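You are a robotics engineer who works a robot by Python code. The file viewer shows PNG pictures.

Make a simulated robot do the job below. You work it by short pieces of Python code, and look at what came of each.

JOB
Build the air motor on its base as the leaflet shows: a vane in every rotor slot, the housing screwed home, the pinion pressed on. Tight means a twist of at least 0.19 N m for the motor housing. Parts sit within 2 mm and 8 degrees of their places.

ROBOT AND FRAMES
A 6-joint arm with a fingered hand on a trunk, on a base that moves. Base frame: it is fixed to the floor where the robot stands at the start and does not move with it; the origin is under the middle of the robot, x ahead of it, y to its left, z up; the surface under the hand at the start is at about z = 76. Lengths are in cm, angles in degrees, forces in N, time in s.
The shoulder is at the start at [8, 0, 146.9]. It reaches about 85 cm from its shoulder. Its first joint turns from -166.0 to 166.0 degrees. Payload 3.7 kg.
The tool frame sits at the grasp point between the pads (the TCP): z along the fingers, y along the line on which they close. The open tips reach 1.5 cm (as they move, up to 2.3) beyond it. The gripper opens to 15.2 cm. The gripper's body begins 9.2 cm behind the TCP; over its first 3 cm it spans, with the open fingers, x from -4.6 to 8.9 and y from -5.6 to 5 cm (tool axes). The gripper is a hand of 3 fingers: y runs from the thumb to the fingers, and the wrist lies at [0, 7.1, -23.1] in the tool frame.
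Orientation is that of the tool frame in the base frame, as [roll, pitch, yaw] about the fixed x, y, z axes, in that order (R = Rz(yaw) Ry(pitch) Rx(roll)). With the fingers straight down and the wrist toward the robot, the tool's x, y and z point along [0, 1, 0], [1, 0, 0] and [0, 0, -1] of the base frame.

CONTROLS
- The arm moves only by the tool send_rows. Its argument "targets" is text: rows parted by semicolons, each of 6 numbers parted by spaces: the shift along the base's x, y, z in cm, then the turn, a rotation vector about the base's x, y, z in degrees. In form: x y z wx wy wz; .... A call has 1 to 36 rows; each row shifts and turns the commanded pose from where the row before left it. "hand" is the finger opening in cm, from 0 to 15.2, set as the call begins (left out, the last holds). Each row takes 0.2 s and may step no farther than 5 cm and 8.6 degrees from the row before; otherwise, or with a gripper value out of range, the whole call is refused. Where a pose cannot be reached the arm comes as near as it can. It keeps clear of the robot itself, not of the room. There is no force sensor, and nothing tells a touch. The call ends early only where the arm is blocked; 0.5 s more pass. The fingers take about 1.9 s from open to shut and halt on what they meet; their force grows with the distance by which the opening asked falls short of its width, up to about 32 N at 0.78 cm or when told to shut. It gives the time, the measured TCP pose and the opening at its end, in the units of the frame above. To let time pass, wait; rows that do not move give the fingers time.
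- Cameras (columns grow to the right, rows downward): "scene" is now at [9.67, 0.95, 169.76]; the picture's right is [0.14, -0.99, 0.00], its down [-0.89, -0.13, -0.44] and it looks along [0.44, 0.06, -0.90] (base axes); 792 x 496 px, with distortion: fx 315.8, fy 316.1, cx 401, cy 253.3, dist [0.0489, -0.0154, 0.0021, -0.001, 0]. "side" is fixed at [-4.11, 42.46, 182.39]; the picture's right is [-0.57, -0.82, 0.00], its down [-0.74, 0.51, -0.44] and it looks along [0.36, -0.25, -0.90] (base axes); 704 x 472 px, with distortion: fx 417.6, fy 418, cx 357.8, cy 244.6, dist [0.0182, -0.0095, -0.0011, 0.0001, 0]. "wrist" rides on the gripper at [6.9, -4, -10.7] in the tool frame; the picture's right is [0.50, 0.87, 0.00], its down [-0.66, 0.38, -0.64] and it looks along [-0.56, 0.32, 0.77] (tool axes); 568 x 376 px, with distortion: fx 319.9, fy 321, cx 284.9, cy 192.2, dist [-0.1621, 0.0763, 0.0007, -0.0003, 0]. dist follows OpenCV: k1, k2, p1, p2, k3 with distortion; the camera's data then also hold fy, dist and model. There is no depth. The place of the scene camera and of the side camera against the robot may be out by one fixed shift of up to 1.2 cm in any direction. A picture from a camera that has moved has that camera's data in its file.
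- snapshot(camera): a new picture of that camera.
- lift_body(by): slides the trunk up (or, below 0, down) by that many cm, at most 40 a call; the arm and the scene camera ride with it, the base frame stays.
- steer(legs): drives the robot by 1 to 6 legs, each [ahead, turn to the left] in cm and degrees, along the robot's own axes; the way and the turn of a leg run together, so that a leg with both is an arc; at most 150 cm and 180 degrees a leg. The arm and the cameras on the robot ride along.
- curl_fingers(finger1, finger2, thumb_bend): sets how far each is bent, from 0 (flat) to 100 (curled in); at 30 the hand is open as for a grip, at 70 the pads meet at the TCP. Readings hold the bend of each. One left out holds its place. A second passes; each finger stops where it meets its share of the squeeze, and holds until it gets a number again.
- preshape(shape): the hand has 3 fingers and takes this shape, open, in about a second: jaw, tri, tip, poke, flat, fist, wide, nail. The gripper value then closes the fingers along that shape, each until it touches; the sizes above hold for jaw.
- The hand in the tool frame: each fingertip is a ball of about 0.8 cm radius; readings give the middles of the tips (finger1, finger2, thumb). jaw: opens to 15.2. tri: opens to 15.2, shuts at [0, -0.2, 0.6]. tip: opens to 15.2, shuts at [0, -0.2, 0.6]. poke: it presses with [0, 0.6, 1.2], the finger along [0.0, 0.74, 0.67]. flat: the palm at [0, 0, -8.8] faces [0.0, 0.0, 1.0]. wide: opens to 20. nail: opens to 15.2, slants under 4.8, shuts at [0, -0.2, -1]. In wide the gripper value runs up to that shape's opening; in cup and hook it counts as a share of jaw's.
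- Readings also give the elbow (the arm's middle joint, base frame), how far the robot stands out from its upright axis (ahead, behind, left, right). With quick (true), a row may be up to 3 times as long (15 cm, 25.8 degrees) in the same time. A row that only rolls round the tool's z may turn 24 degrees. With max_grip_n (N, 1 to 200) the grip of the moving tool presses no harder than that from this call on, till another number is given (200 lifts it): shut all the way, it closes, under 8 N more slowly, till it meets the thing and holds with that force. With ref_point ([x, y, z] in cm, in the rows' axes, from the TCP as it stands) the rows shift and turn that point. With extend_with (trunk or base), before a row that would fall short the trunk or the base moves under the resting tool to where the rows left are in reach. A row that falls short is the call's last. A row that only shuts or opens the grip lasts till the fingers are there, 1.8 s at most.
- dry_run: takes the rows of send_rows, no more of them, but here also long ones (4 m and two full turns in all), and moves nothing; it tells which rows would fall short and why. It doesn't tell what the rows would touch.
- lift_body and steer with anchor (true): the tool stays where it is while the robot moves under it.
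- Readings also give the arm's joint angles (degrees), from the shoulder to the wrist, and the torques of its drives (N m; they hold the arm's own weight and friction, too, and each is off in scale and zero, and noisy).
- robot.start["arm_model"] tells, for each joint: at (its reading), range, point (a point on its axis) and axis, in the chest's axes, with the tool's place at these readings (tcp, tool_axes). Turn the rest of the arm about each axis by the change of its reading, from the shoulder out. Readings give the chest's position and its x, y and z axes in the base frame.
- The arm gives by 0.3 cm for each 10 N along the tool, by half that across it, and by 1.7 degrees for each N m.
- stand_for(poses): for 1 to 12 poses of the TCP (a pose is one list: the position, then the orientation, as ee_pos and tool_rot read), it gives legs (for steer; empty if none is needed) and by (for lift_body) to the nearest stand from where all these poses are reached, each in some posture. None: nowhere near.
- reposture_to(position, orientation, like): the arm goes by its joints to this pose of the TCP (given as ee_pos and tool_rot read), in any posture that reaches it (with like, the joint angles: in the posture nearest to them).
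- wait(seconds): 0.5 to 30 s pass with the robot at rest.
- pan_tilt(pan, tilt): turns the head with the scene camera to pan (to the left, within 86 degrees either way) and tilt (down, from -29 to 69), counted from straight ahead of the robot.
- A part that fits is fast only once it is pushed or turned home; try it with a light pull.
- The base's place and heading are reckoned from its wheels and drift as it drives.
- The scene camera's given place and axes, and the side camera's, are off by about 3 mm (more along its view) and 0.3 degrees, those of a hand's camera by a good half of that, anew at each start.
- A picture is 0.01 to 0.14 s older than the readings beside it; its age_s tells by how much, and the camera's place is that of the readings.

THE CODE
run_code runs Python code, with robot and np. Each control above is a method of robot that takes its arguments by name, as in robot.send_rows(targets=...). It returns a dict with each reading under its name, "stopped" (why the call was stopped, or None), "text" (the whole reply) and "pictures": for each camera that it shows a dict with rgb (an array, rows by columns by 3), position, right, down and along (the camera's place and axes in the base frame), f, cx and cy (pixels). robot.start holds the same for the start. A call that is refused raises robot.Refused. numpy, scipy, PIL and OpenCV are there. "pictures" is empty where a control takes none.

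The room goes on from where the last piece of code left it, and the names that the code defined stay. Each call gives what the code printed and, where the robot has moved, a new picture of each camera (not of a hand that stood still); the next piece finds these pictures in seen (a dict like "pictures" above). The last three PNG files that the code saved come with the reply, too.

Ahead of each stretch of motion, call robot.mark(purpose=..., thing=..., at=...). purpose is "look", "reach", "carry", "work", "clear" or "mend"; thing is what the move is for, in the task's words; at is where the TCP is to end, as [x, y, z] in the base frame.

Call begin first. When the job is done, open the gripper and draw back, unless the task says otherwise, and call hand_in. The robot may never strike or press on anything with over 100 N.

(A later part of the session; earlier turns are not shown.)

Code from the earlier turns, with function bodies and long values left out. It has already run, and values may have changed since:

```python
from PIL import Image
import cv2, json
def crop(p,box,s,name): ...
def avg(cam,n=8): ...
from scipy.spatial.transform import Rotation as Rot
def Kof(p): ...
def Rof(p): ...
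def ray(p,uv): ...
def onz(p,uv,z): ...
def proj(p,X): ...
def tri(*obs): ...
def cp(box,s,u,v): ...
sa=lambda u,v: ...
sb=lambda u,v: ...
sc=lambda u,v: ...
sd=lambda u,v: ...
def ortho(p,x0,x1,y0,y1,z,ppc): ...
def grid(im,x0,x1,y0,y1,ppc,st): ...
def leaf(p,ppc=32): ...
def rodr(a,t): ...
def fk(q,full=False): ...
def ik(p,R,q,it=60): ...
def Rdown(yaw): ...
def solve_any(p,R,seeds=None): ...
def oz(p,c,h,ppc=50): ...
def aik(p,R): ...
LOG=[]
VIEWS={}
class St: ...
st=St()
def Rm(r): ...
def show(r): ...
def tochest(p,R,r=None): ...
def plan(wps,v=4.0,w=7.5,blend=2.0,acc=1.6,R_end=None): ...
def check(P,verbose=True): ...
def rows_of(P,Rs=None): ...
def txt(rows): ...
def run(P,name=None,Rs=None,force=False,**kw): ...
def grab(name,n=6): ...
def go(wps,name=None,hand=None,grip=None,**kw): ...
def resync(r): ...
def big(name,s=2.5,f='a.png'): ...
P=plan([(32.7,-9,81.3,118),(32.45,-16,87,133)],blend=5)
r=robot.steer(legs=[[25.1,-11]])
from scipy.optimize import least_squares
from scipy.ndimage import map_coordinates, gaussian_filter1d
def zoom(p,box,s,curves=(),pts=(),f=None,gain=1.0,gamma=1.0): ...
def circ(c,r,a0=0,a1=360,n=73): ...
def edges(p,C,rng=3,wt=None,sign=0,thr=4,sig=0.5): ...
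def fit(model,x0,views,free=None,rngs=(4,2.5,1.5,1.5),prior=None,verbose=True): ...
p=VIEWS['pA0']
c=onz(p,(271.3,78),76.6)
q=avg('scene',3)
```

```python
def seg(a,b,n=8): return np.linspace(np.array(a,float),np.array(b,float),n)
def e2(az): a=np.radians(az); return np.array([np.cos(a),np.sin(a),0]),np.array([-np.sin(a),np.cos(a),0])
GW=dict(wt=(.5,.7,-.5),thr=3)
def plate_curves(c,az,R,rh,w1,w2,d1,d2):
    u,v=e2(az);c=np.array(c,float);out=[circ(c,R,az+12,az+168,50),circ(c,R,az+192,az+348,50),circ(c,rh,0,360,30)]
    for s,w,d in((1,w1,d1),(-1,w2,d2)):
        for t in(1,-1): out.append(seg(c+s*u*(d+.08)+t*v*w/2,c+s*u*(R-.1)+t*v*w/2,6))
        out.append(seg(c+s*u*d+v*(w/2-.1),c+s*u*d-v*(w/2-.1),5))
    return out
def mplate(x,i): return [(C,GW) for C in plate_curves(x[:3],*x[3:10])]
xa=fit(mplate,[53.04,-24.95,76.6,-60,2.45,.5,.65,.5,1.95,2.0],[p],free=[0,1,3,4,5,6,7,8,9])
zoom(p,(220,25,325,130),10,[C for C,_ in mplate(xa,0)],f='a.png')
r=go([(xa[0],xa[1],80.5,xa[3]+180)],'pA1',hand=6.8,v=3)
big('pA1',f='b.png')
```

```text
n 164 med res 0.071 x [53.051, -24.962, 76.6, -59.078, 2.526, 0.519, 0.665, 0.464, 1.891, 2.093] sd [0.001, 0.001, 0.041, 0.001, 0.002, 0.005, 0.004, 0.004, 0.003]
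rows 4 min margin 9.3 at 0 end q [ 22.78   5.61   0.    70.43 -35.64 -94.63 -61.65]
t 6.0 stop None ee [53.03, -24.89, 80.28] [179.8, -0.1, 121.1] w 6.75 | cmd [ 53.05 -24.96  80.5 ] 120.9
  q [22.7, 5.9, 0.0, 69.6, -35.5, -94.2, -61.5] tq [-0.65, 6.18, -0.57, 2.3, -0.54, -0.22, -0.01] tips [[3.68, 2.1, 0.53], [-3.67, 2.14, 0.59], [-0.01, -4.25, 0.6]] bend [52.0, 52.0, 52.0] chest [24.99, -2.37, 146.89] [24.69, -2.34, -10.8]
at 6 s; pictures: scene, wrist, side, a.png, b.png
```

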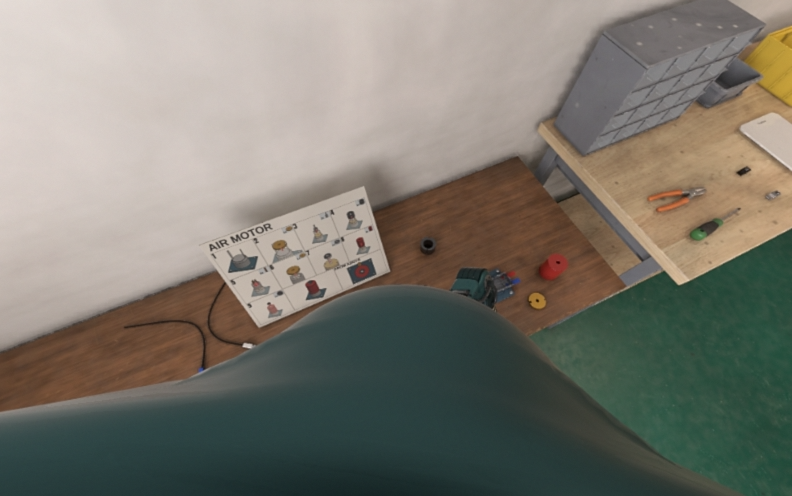

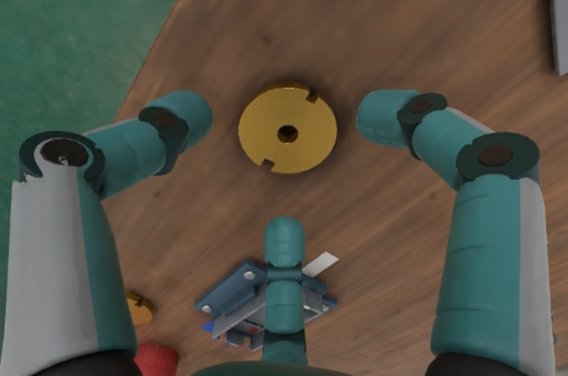

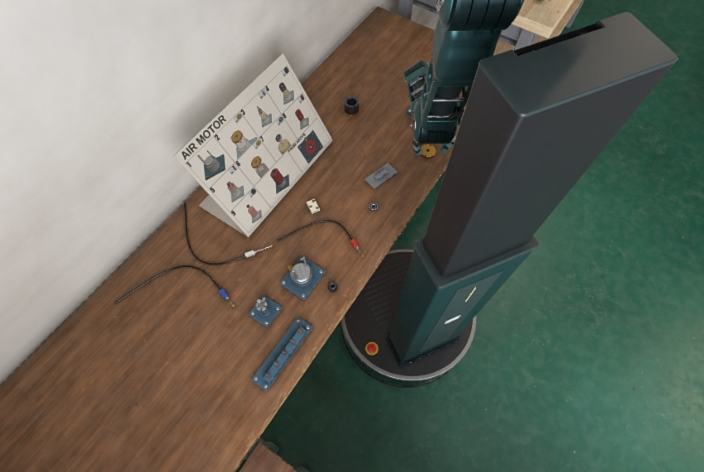

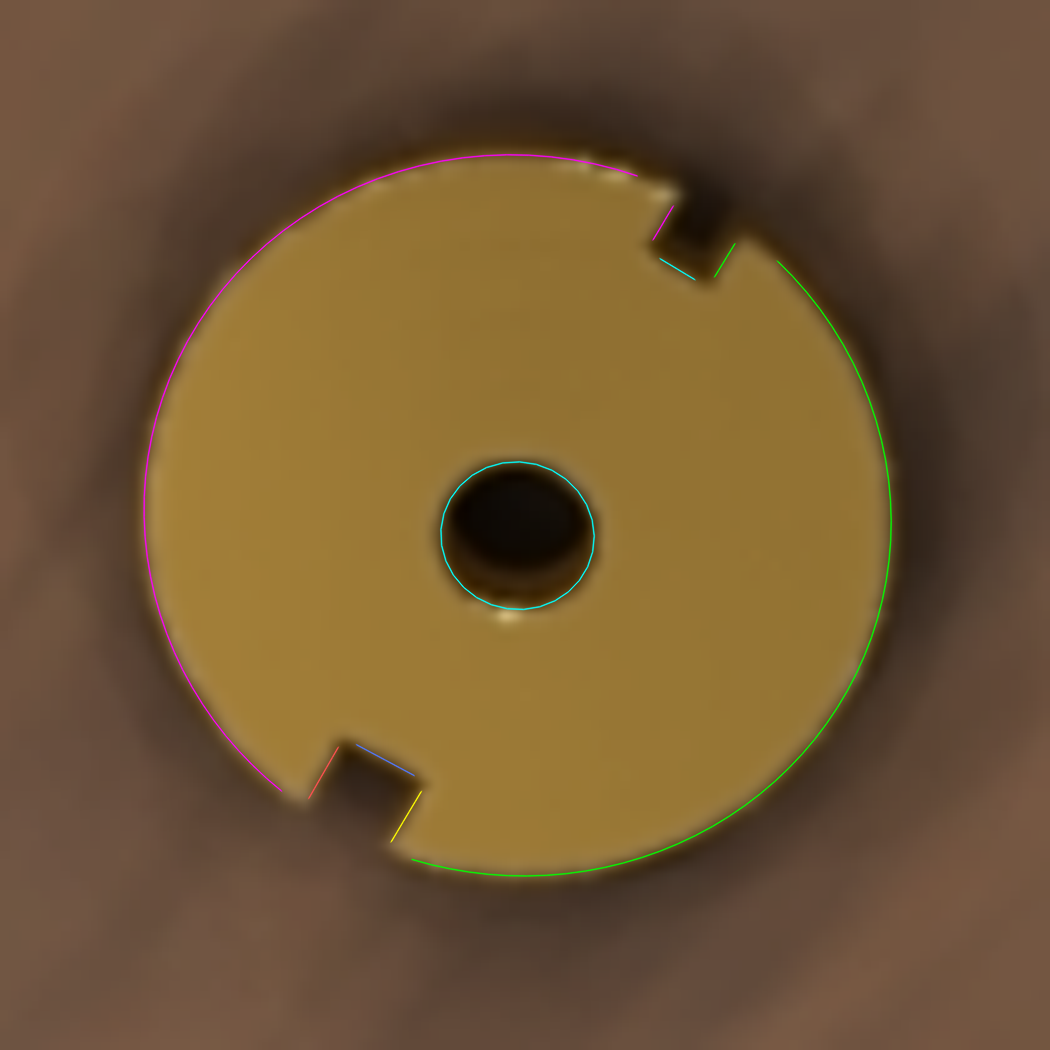

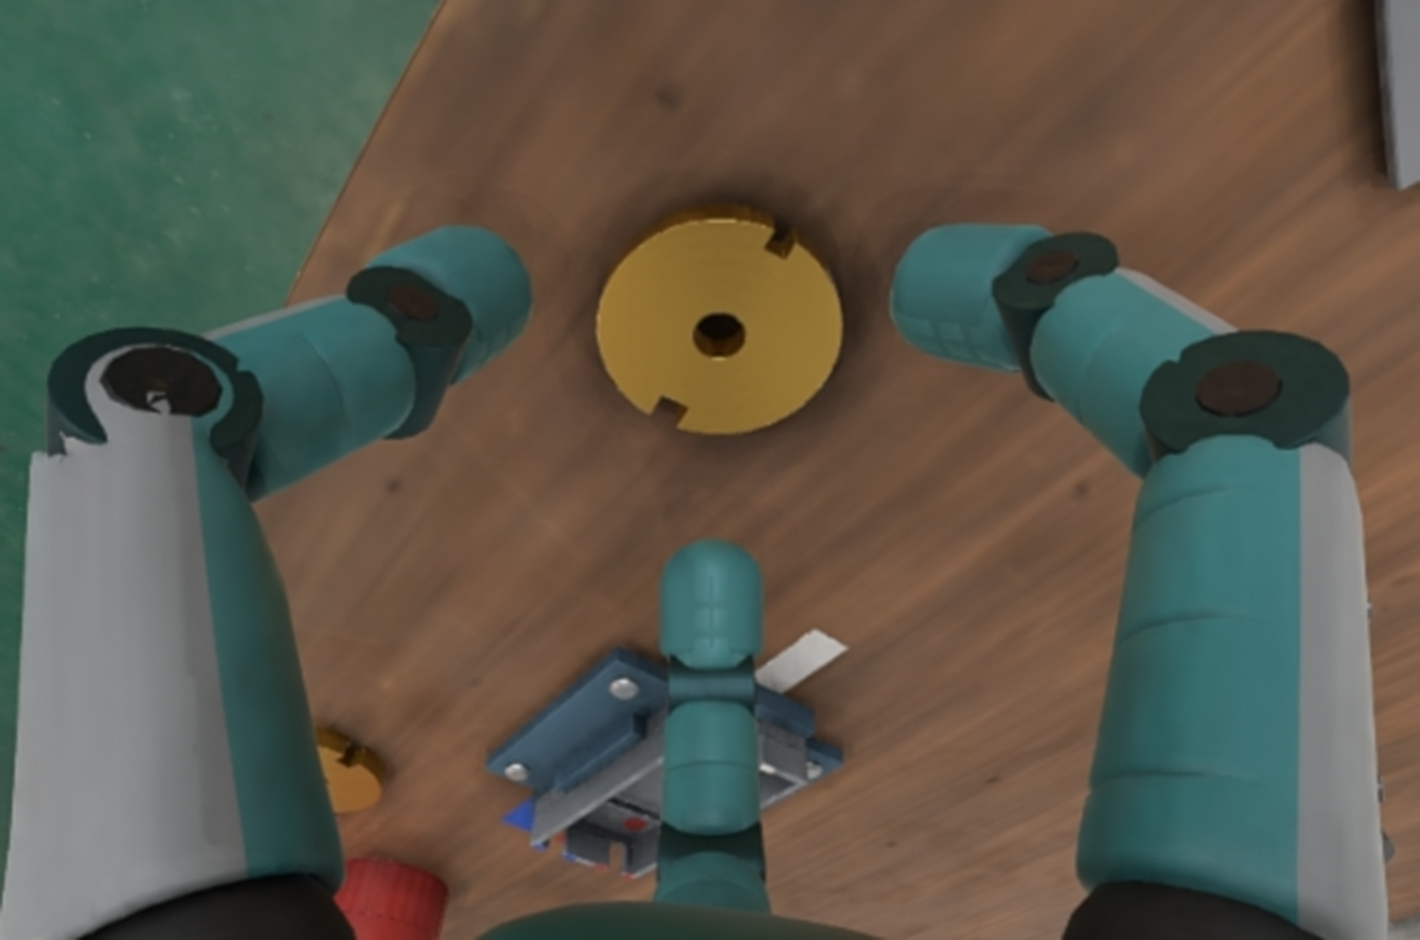

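```python
p0,p1=VIEWS['pA0'],VIEWS['pA1']
x1=fit(mplate,xa,[p1],free=[0,1,2,3],rngs=(6,4,2,1.5))
x1=fit(mplate,x1,[p1],free=[0,1,3,4,5,6,7,8,9],rngs=(1.5,1.5))
xx=fit(mplate,x1,[p0,p1],rngs=(4,3,2,2))
for n in ['pA0','pA1']:
    p=VIEWS[n];r=p['r'];R=Rm(r);print(n,'cam in tool',R.T@(p['position']-r['ee_pos']),(Rof(p)@R).round(4).tolist())
# thickness from lower rim
def mlow(x,i): return [(circ([x1[0],x1[1],x[0]],x1[4],130,190,25),dict(wt=(.5,.7,-.5),thr=1))]
xl=fit(mlow,[x1[2]-.7],[p1],rngs=(2,1.5,1.5));print('thick',x1[2]-xl[0])
zoom(p1,(230,70,345,185),9,[C for C,_ in mplate(x1,0)]+[mlow(xl,0)[0][0]],f='a.png',gamma=.7)
```

```text
n 164 med res 0.101 x [53.285, -24.842, 76.553, -59.005, 2.526, 0.519, 0.665, 0.464, 1.891, 2.093] sd [0.003, 0.002, 0.006, 0.062]
n 164 med res 0.080 x [53.286, -24.842, 76.553, -59.049, 2.526, 0.529, 0.669, 0.489, 1.89, 2.083] sd [0.001, 0.001, 0.039, 0.001, 0.002, 0.004, 0.004, 0.004, 0.003]
n 257 med res 0.144 x [52.653, -24.514, 77.807, -59.04, 2.307, 0.485, 0.611, 0.446, 1.724, 1.903] sd [0.016, 0.009, 0.031, 0.067, 0.006, 0.003, 0.007, 0.007, 0.008, 0.007]
pA0 cam in tool [  6.97  -4.16 -10.66] [[0.4987, 0.8668, -0.0005], [-0.6623, 0.3808, -0.6452], [-0.5591, 0.3221, 0.764]]
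pA1 cam in tool [  6.97  -4.   -10.74] [[0.4996, 0.8662, -0.0004], [-0.6634, 0.3824, -0.6432], [-0.557, 0.3216, 0.7657]]
n 16 med res 0.205 x [75.842] sd [0.02]
thick 0.7112691614104705
at 6 s; pictures: a.png
```

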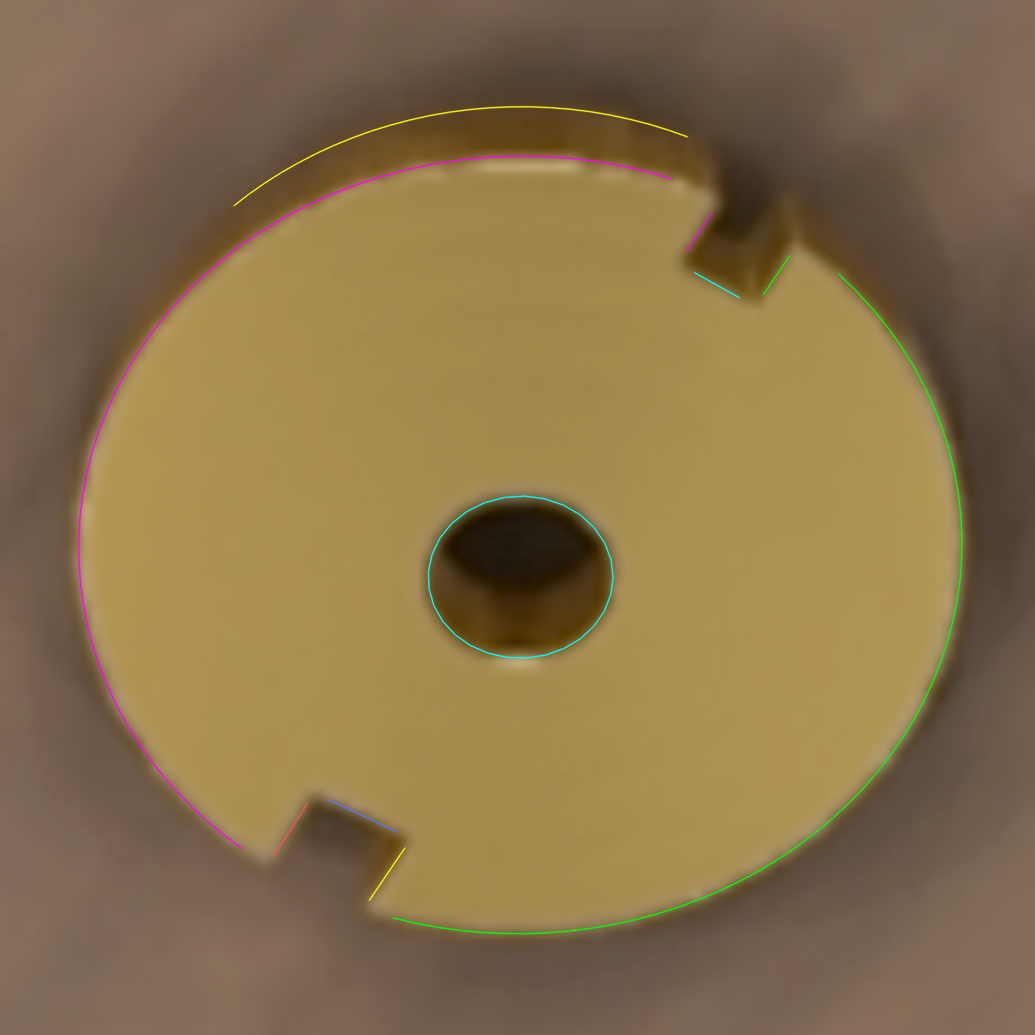

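```python
for i in range(3):
    s=robot.snapshot(camera='wrist');print(s.keys());print(s['text']);print({k:(np.array(v).tolist()) for k,v in s['pictures']['wrist'].items() if k in('position','along','age_s')})
print({k:(np.array(v).tolist()) for k,v in st.r['pictures']['wrist'].items() if k in('position','along','age_s')})
print(st.r['text'])
d=robot.dry_run(targets='0 0 0 0 0 0');print(d.keys(),d['text'])
for n in ['w0','pA0','pA1']:
    p=VIEWS[n];r=p['r'];C=np.array(r['chest axes']).T;T=fk(np.array(r['joint angles']));print(n,'fk',C@T[:3,3]+r['chest position'],r['ee_pos'],p['position'].tolist(),Rm(r).T@(p['position']-r['ee_pos']))
p=robot.start['pictures']['wrist'];print(Rm(robot.start).T@(p['position']-robot.start['ee_pos']))
```

```text
dict_keys(['stopped', 'text', 'taken', 'pictures'])
taken
{'position': [45.98, -21.02, 91.02], 'along': [0.5647, -0.3083, -0.7656], 'age_s': 0.029}
dict_keys(['stopped', 'text', 'taken', 'pictures'])
taken
{'position': [45.98, -21.02, 91.02], 'along': [0.5647, -0.3083, -0.7656], 'age_s': 0.029}
dict_keys(['stopped', 'text', 'taken', 'pictures'])
taken
{'position': [45.98, -21.02, 91.02], 'along': [0.5647, -0.3083, -0.7656], 'age_s': 0.029}
Traceback (most recent call last):
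  File "code14", line 4, in <module>
    print({k:(np.array(v).tolist()) for k,v in st.r['pictures']['wrist'].items() if k in('position','along','age_s')})
                                               ~~~~~~~~~~~~~~~~^^^^^^^^^
KeyError: 'wrist'
at 6 s; pictures: none, as the robot has not moved
```

```python
print(st.r['text'],st.r['pictures'].keys())
d=robot.dry_run(targets='0 0 0 0 0 0');print(d.keys(),d['text'])
for n in ['w0','pA0','pA1']:
    p=VIEWS[n];r=p['r'];C=np.array(r['chest axes']).T;T=fk(np.array(r['joint angles']));print(n,'fk',C@T[:3,3]+r['chest position'],r['ee_pos'],p['position'].tolist(),Rm(r).T@(p['position']-r['ee_pos']),r['chest axes'])
p=robot.start['pictures']['wrist'];print(Rm(robot.start).T@(p['position']-robot.start['ee_pos']))
# relative pose of the two views from the bench texture
def gray(p): return cv2.cvtColor(p['rgb'],cv2.COLOR_RGB2GRAY).astype(np.float32)
box=(44,66,-36,-10)
A=ortho(p0,*box,75.85,25);B=ortho(p1,*box,75.85,25)
hp=lambda im:np.clip(128+8*(cv2.cvtColor(im,cv2.COLOR_RGB2GRAY).astype(np.float32)-cv2.GaussianBlur(cv2.cvtColor(im,cv2.COLOR_RGB2GRAY).astype(np.float32),(0,0),10)),0,255).astype(np.uint8)
Image.fromarray(np.hstack([hp(A),hp(B)])).save('a.png')
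```

```text
clock: 6.0
ee_pos: [53.03, -24.89, 80.28]
tool_rot: [179.8, -0.1, 121.1]
gripper_width: 6.75
shape: jaw
bend: [52.0, 52.0, 52.0]
fingertips: [[3.68, 2.1, 0.53], [-3.67, 2.14, 0.59], [-0.01, -4.25, 0.6]]
joint angles: [22.7, 5.9, 0.0, 69.6, -35.5, -94.2, -61.5]
joint torques: [-0.65, 6.18, -0.57, 2.3, -0.54, -0.22, -0.01]
elbow: [38.44, -7.85, 113.38]
joints allow a turn about the tool's z of: [250.0, -100.0]
trunk travel left (down, up): [-83.0, 1.0]
robot x, y, heading: [24.69, -2.34, -10.8]
stands out: [42.5, 26.8, 30.4, 30.4]
chest position: [24.99, -2.37, 146.89]
chest axes: [[0.9816, -0.1911, -0.0001], [0.1911, 0.9816, 0.0], [0.0001, 0.0, 1.0]]
head pan, tilt: [8.1, 63.9] dict_keys([])
dict_keys(['stopped', 'text', 'every row is in reach', 'fingertips at the last pose, as now bent (base frame)', 'pictures']) every row is in reach
fingertips at the last pose, as now bent (base frame): [[52.9, -20.7, 79.9], [56.7, -27.0, 79.8], [49.4, -27.1, 79.8]]
w0 fk [ 32.51 -15.92  87.07] [32.52, -15.98, 87.08] [24.82, -13.75, 97.73] [  6.92  -4.09 -10.63] [[1.0, 0.0, -0.0001], [0.0, 1.0, 0.0001], [0.0001, -0.0001, 1.0]]
pA0 fk [ 53.89 -24.2   86.98] [53.83, -24.24, 87.08] [46.62, -20.56, 97.76] [  6.97  -4.16 -10.66] [[0.9816, -0.1908, -0.0015], [0.1908, 0.9816, 0.0002], [0.0014, -0.0004, 1.0]]
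pA1 fk [ 52.98 -24.94  80.29] [53.03, -24.89, 80.28] [45.98, -21.02, 91.02] [  6.97  -4.   -10.74] [[0.9816, -0.1911, -0.0001], [0.1911, 0.9816, 0.0], [0.0001, 0.0, 1.0]]
[  6.83  -3.95 -10.65]
at 6 s; pictures: scene, wrist, side, a.png
```

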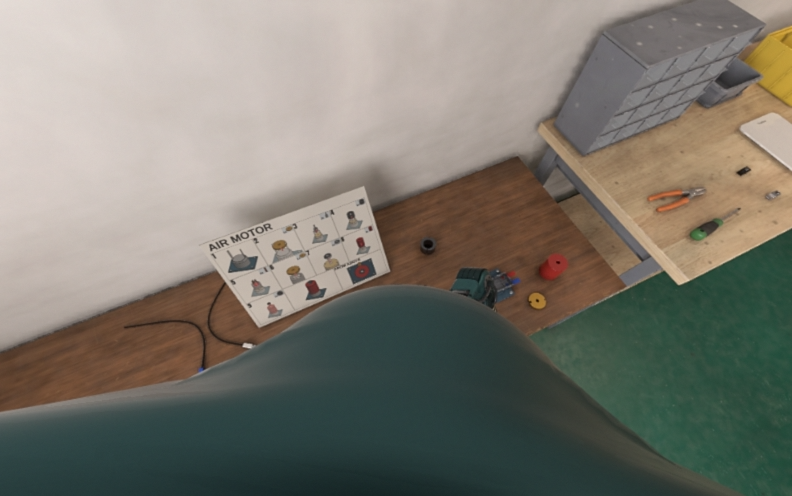

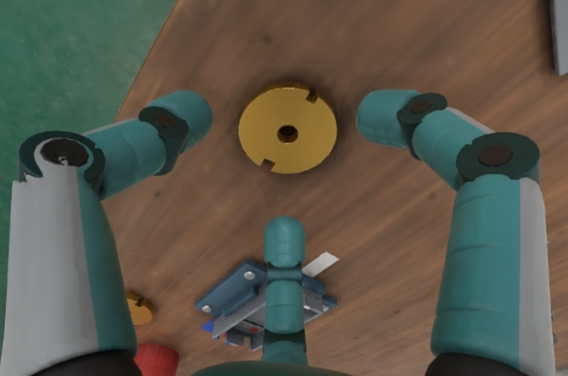

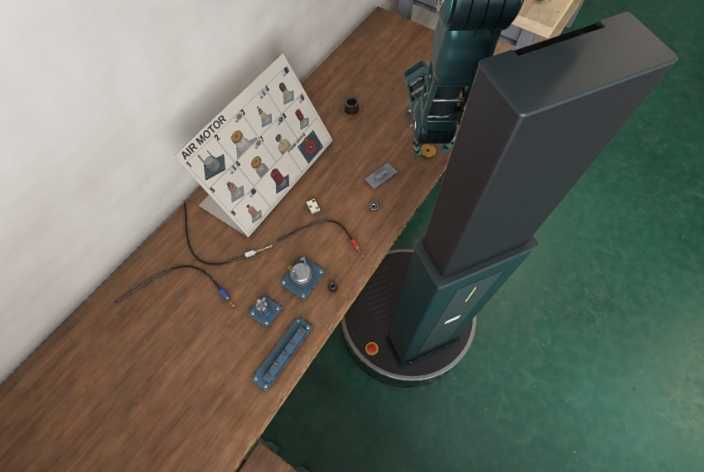

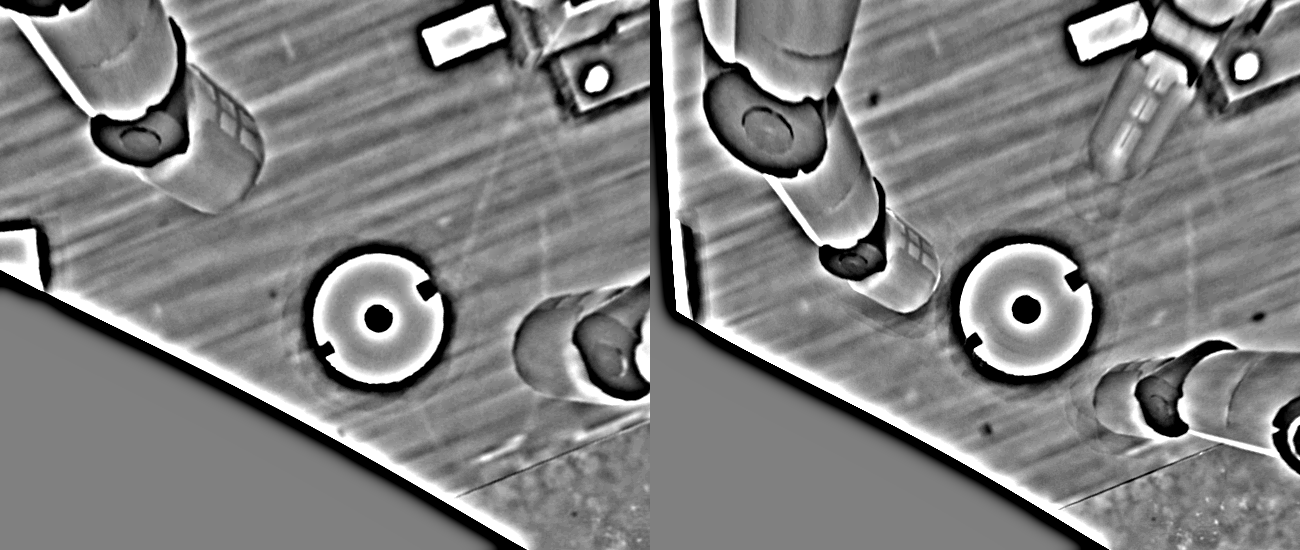

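```python
c30,s30,c40,s40=np.cos(np.pi/6),.5,np.cos(np.radians(40)),np.sin(np.radians(40))
CAMt=np.array([8*c30,4.0,10.7]); _al=np.array([-s40*c30,-s40*s30,-c40]);_ri=np.array([s30,-c30,0]);CAMR=np.array([_ri,np.cross(_al,_ri),_al])
def handview(p):
    q=dict(p);q['position']=CAMt.copy();q['right'],q['down'],q['along']=CAMR;return q
def Rz(a): return Rot.from_euler('z',a,degrees=True).as_matrix()
h1=handview(p1);xh=fit(mplate,np.r_[0,0,-3.8,180,x1[4:]],[h1],free=[0,1,2,3],rngs=(8,5,2,1.5))
d=Rz(st.yaw)@xh[:3];print(d)
r=go([(st.p[0]+d[0],st.p[1]+d[1],77.65,st.yaw+xh[3]-180)],'pA2',v=1.5,acc=.7)
h=handview(VIEWS['pA2']);xh=fit(mplate,np.r_[0,0,-.95,180,x1[4:]],[h],free=[0,1,2,3],rngs=(8,5,2,1.5))
big('pA2')
```

```text
n 164 med res 0.088 x [-0.14, -0.226, -3.778, 179.897, 2.526, 0.529, 0.669, 0.489, 1.89, 2.083] sd [0.003, 0.002, 0.005, 0.041]
[ 0.27 -0.   -3.78]
rows 4 min margin 21.2 at 0 end q [ 22.3    9.     0.    59.06 -35.35 -88.51 -56.61]
t 7.1 stop None ee [53.38, -25.04, 77.59] [179.9, 0.0, 120.6] w 6.76 | cmd [ 53.32 -24.97  77.65] 120.8
  q [22.4, 9.1, 0.0, 58.7, -35.1, -88.3, -56.5] tq [0.04, 5.97, -0.57, 2.14, -0.55, -0.34, -0.05] tips [[3.68, 2.1, 0.53], [-3.67, 2.14, 0.59], [-0.01, -4.25, 0.6]] bend [52.0, 52.0, 52.0] chest [24.98, -2.37, 146.89] [24.69, -2.34, -10.8]
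n 164 med res 0.122 x [0.053, 0.035, -0.995, 180.336, 2.526, 0.529, 0.669, 0.489, 1.89, 2.083] sd [0.004, 0.002, 0.006, 0.058]
at 7 s; pictures: scene, wrist, side, a.png
```

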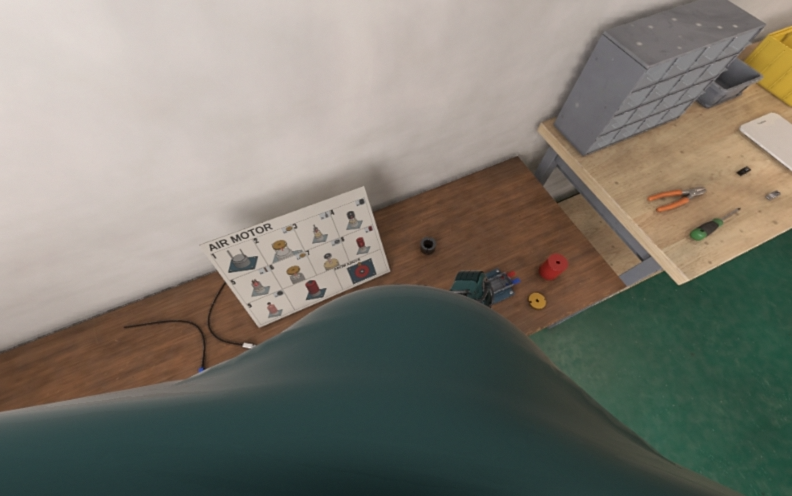

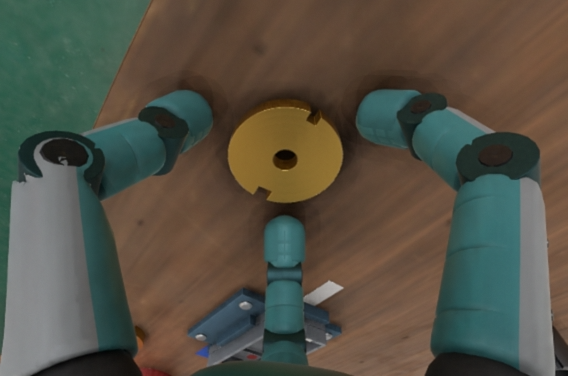

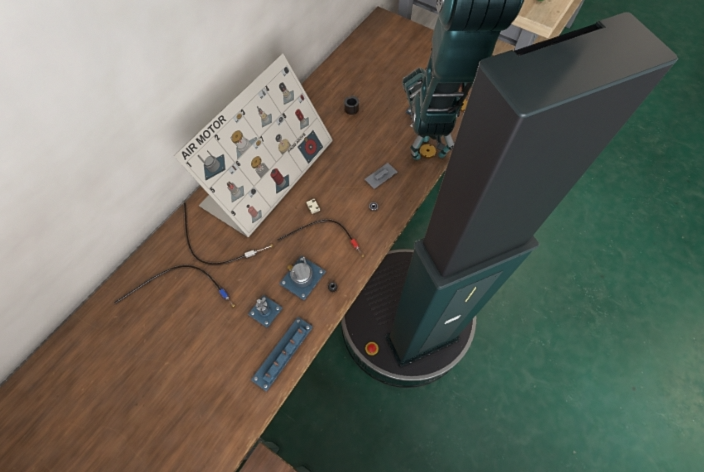

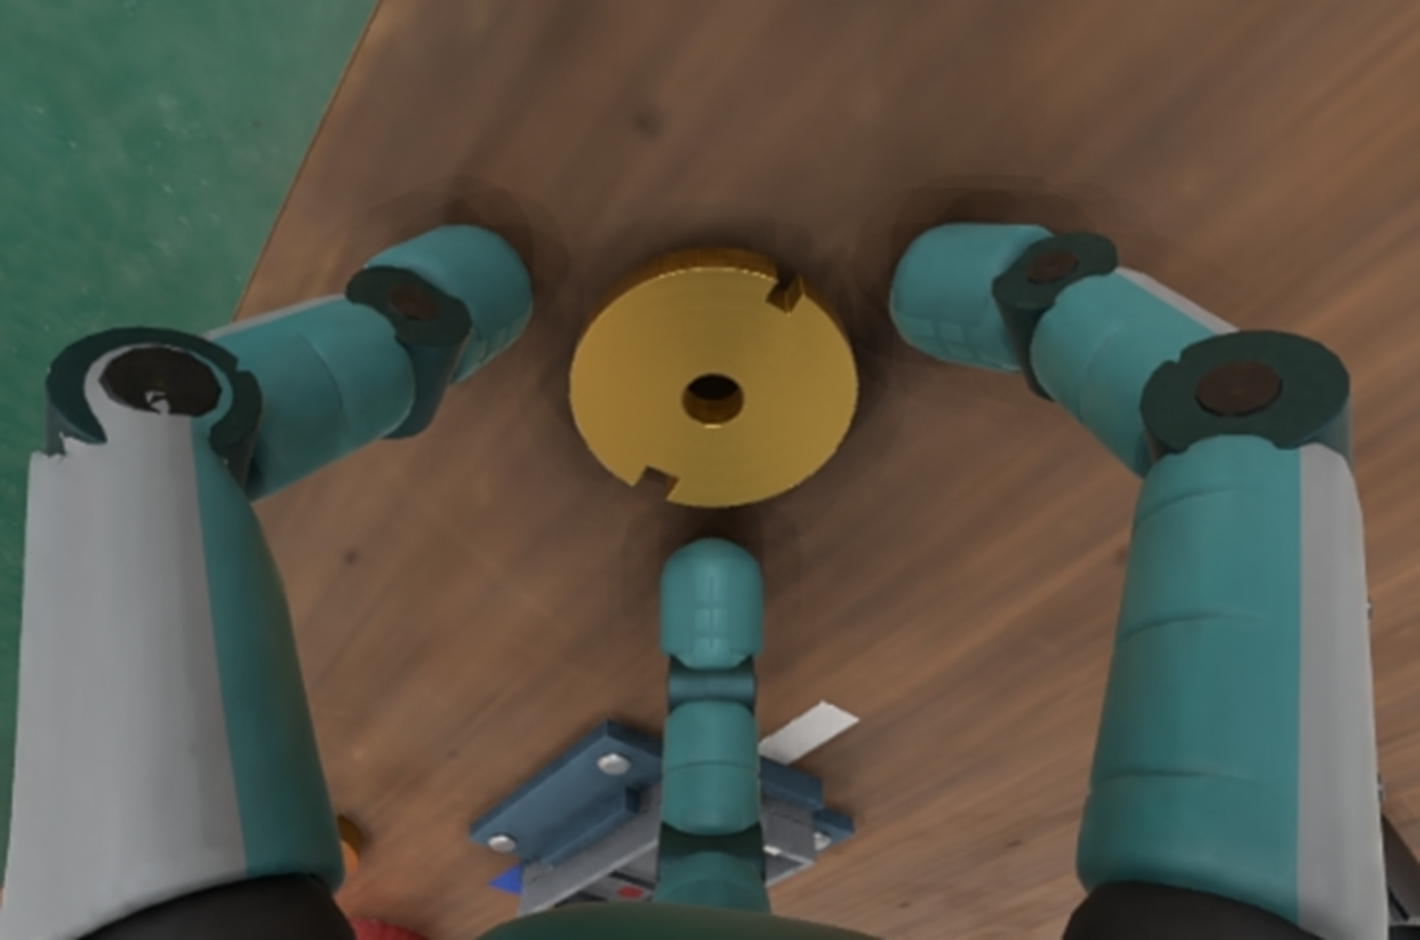

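```python
PLD=x1[4:].copy()
def measplate(name,x0,free=(0,1,2,3),rngs=(5,3,2,1.5)):
    return fit(mplate,np.r_[x0,PLD],[handview(VIEWS[name])],free=free,rngs=rngs)
d=Rz(st.yaw)@xh[:3]
r=go([(st.p[0]+d[0],st.p[1]+d[1],77.30,st.yaw+.3)],'pA3',v=.3,acc=.3)
xh=measplate('pA3',[0,0,-.7,180])
```

```text
rows 2 min margin 27.0 at 0 end q [ 22.27   9.23   0.    57.86 -35.47 -87.57 -56.26]
t 7.8 stop None ee [53.35, -25.07, 77.55] [179.8, 0.1, 121.1] w 6.83 | cmd [ 53.26 -24.94  77.3 ] 121.1
  q [22.5, 9.1, 0.0, 58.6, -35.3, -87.8, -56.6] tq [-0.53, 4.25, -0.41, 0.59, 0.02, -0.06, -0.05] tips [[3.68, 2.1, 0.53], [-3.67, 2.14, 0.59], [-0.01, -4.25, 0.6]] bend [52.0, 52.0, 52.0] chest [24.99, -2.33, 146.87] [24.69, -2.34, -10.8]
n 164 med res 0.103 x [0.056, -0.014, -0.974, 179.846, 2.526, 0.529, 0.669, 0.489, 1.89, 2.083] sd [0.003, 0.002, 0.005, 0.047]
at 8 s; pictures: scene, wrist, side
```

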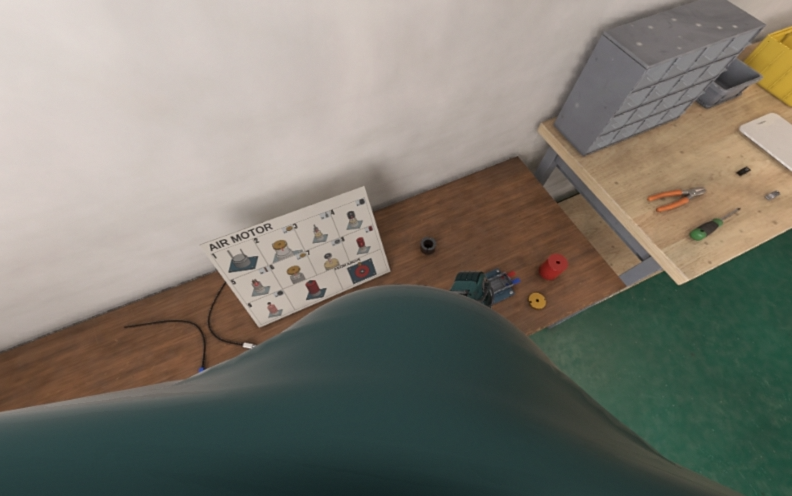

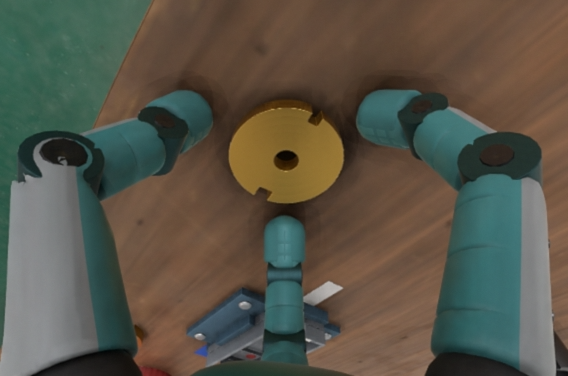

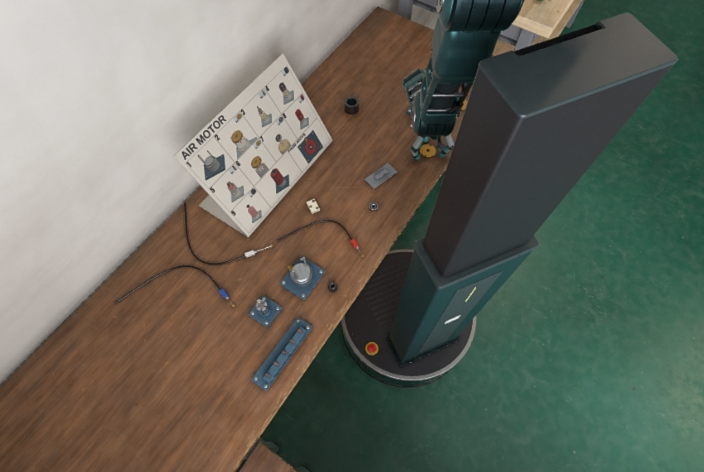

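```python
def shut(hand,grip=None,name=None,n=1,dz=0.0):
    P=np.array([[*(st.p+[0,0,dz]),st.yaw]]*n);k={} if grip is None else {'max_grip_n':grip}
    return run(P,name,hand=hand,**k)
r=shut(0,12,'pA4',n=5,dz=.27)
xh=measplate('pA4',[0,0,-.97,180]);big('pA4')
```

```text
rows 5 min margin 26.8 at 0 end q [ 22.33   8.88   0.    59.01 -35.47 -88.22 -56.79]
t 9.2 stop None ee [53.22, -25.0, 77.53] [179.9, 0.0, 121.1] w 4.67 | cmd [ 53.26 -24.94  77.57] 121.1
  q [22.4, 8.8, 0.0, 59.1, -35.4, -88.0, -56.9] tq [-0.11, 6.19, -0.59, 1.94, -0.3, -0.16, -0.07] tips [[2.79, 1.6, 0.59], [-2.69, 1.63, 0.59], [0.04, -3.0, 0.62]] bend [58.0, 58.0, 58.0] chest [25.02, -2.42, 146.79] [24.68, -2.34, -10.8]
n 144 med res 0.116 x [-0.002, -0.072, -0.985, 179.738, 2.526, 0.529, 0.669, 0.489, 1.89, 2.083] sd [0.004, 0.002, 0.006, 0.059]
at 9 s; pictures: scene, wrist, side, a.png
```

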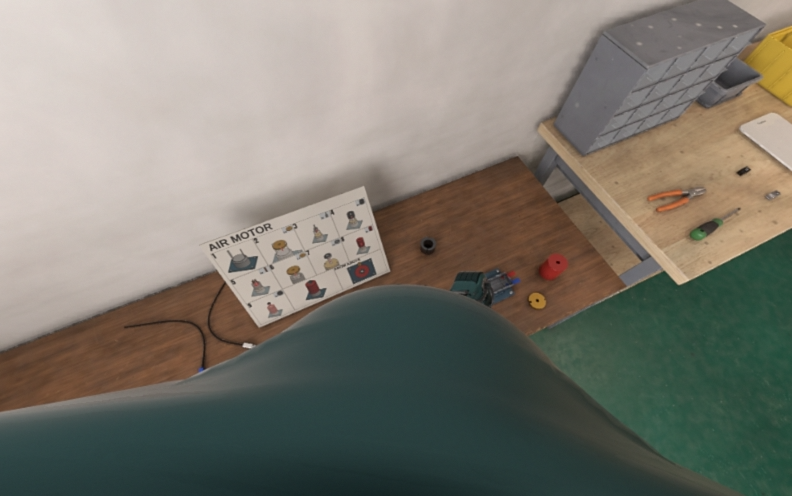

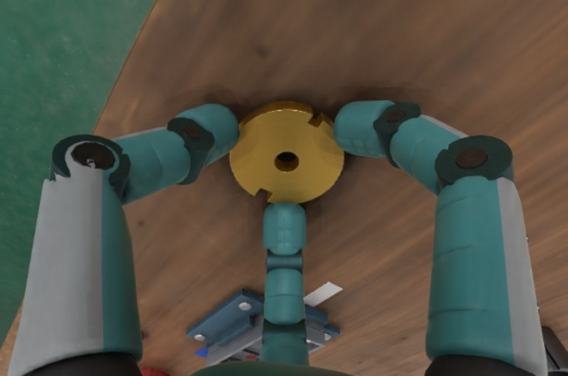

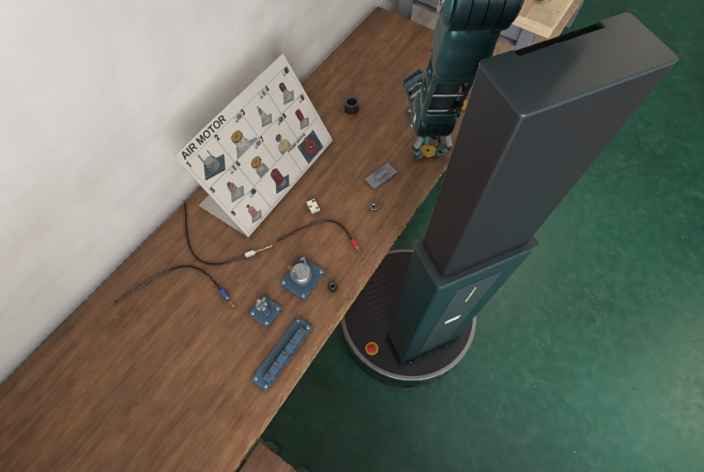

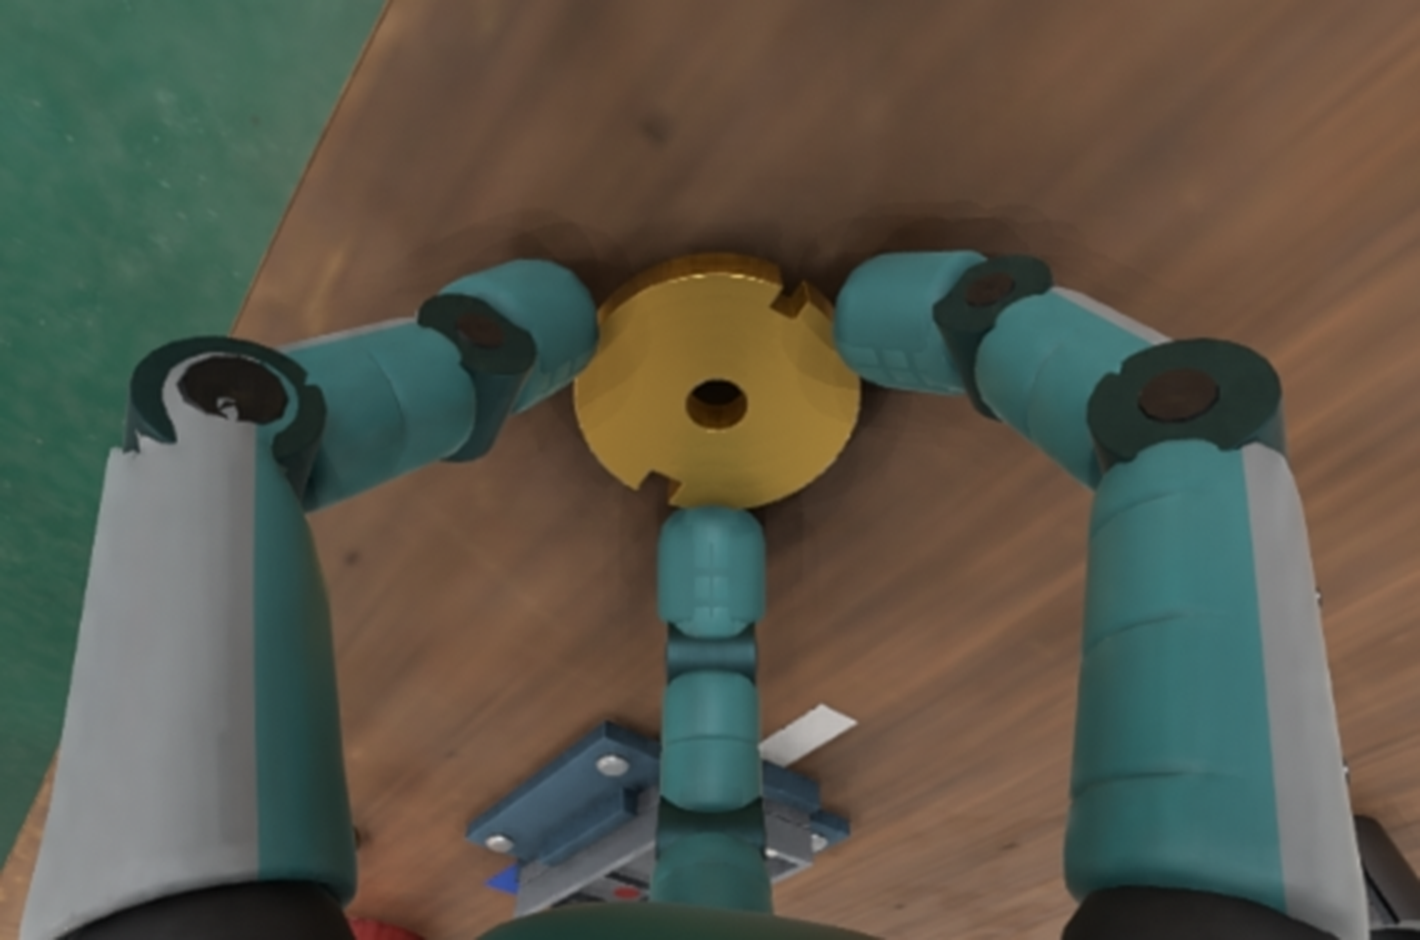

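```python
robot.mark(purpose='carry',thing='first end plate',at=[39.0,30.1,81.7])
r=go([(st.p[0],st.p[1],80.0,st.yaw)],'pA5',v=1.2,acc=.6)
def tilt(C,c,tx,ty): return (C-c)@Rot.from_rotvec(np.radians([tx,ty,0])).as_matrix().T+c
def held_plate_curves(x):
    c=np.array(x[:3]);az=x[3];R,rh,w1,w2,d1,d2=PLD
    cs=plate_curves(c,az,*PLD)[2:]
    cs+=[circ(c,R,a,b,n) for a,b,n in ((12,62,20),(122,168,18),(228,300,24))]
    return [(tilt(C,c,x[4],x[5]),GW) for C in cs]
def measheld(name,x0=(0,-.07,-.98,180,0,0),free=(0,1,2,3,4,5)):
    return fit(lambda x,i:held_plate_curves(x),x0,[handview(VIEWS[name])],free=free)
a4=measheld('pA4');a5=measheld('pA5');a4b=measheld('pA4',free=(0,1,2,3));a5b=measheld('pA5',free=(0,1,2,3))
def fakeview(pos,yaw,p):
    q=dict(p);R=Rz(yaw);q['position']=np.array(pos)+R@CAMt;q['right'],q['down'],q['along']=CAMR@R.T;return q
def base_wire(c,az=22):
    u,v=e2(az);c=np.array([c[0],c[1],0.]);o=[]
    o.append(np.array([c+a*4.2*u+b*5*v+[0,0,76.5] for a,b in((1,1),(1,-1),(-1,-1),(-1,1),(1,1))]));o.append(circ(c+[0,0,80],2.5))
    for s in(1,-1): o.append(seg(c+s*2.25*v+[0,0,80],c+s*2.25*v+[0,0,85.2]))
    return o
ims=[zoom(fakeview(pos,yw,VIEWS['pA5']),(0,0,568,376),1.2,base_wire((39,30.1))) for pos,yw in[((40.5,24,90),280),((42,22,89),270),((39,30.1,92),292),((39,30.1,87.3),292)]]
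Image.fromarray(np.vstack([np.hstack(ims[:2]),np.hstack(ims[2:])])).save('a.png')
```

```text
rows 4 min margin 21.1 at 3 end q [ 22.25   6.36   0.    68.51 -35.53 -93.93 -60.76]
t 10.4 stop None ee [53.22, -24.91, 80.1] [179.9, -0.1, 121.1] w 4.13 | cmd [ 53.26 -24.94  80.  ] 121.1
  q [22.5, 6.3, 0.0, 68.3, -35.4, -93.5, -60.8] tq [-0.01, 5.66, -0.58, 2.51, -0.63, -0.5, -0.08] tips [[2.31, 1.3, 0.55], [-2.22, 1.19, 0.42], [0.05, -2.33, 0.42]] bend [61.0, 61.0, 60.0] chest [25.07, -2.43, 146.79] [24.69, -2.34, -10.8]
n 126 med res 0.101 x [0.014, -0.064, -0.959, 179.809, 0.173, -0.214] sd [0.007, 0.004, 0.011, 0.067, 0.097, 0.13]
n 25 med res 0.387 x [-0.778, -0.461, -2.083, 174.319, 1.718, 9.39] sd [0.098, 0.044, 0.139, 0.926, 4.754, 2.309]
n 126 med res 0.109 x [0.002, -0.07, -0.979, 179.734, 0.0, 0.0] sd [0.004, 0.002, 0.006, 0.056]
n 22 med res 0.334 x [-0.465, -0.292, -1.624, 178.145, 0.0, 0.0] sd [0.095, 0.048, 0.14, 0.371]
at 10 s; pictures: scene, wrist, side, a.png
```

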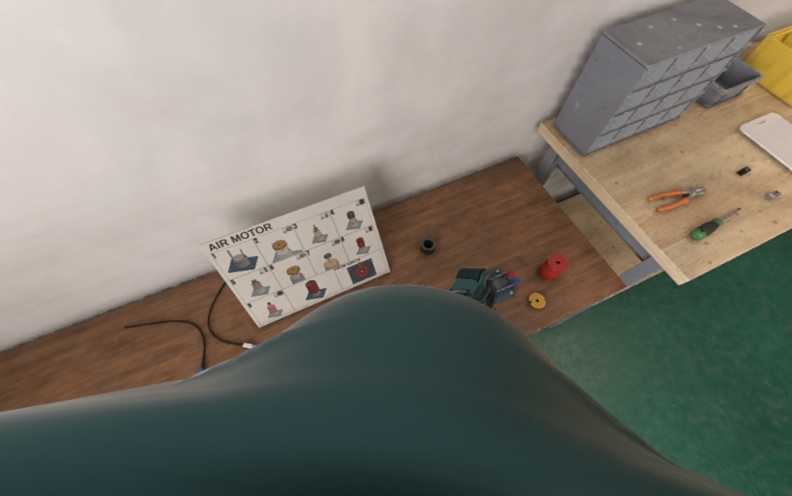

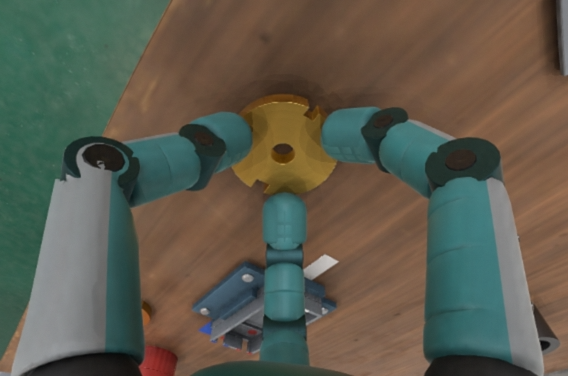

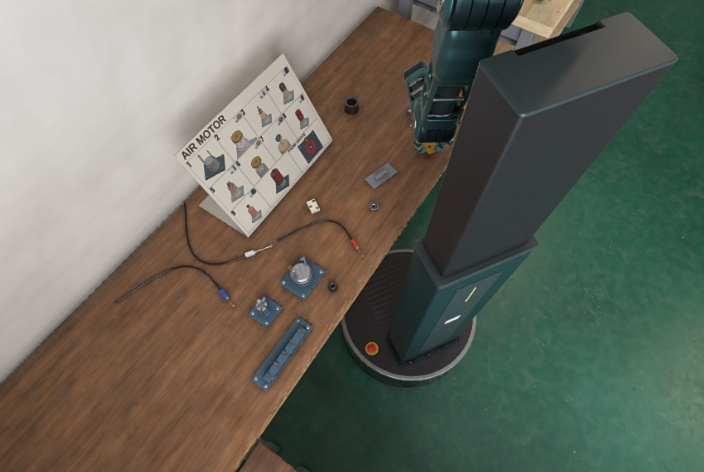

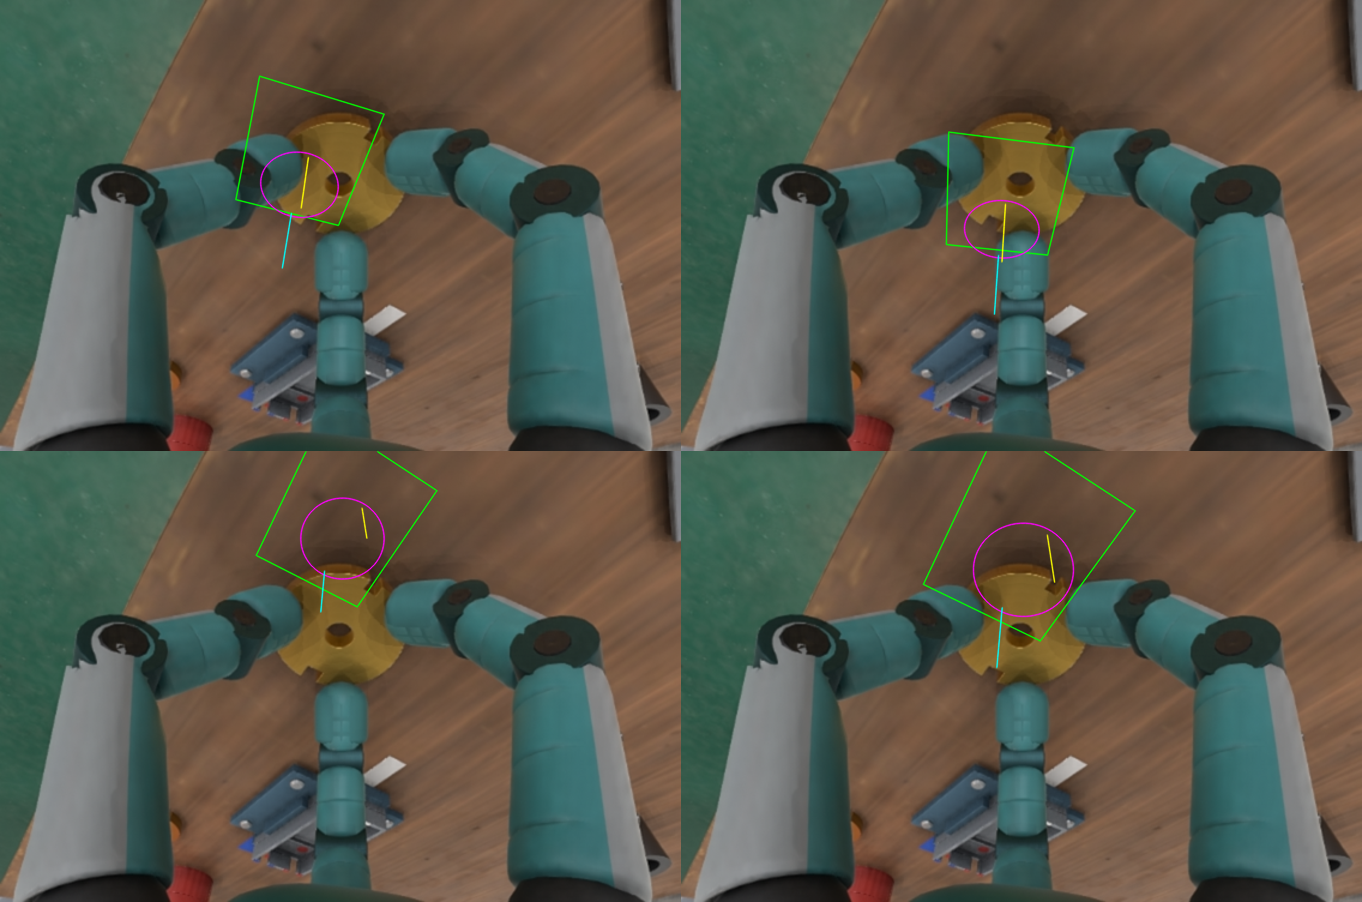

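```python
p=grab('pA6');h=handview(p)
a=fit(mplate,np.r_[0,0,-2.0,180,PLD],[h],free=[0,1,2,3],rngs=(6,4,2,1.5))
b=fit(lambda x,i:held_plate_curves(x),np.r_[a[:4],0,0],[h],rngs=(3,2,1.5))
zoom(p,(190,60,380,230),6,f='a.png');zoom(h,(190,60,380,230),6,[C for C,_ in held_plate_curves(b)],f='b.png')
print(p['position'],VIEWS['pA5']['position'],p['age_s'])
```

```text
n 121 med res 0.138 x [0.001, 0.13, -1.497, 178.874, 2.526, 0.529, 0.669, 0.489, 1.89, 2.083] sd [0.005, 0.003, 0.009, 0.073]
n 116 med res 0.107 x [0.028, 0.147, -1.447, 179.082, 0.178, -0.616] sd [0.01, 0.006, 0.018, 0.083, 0.144, 0.185]
[ 46.11 -21.12  90.64] [ 46.11 -21.12  90.64] 0.032
at 10 s; pictures: a.png, b.png
```

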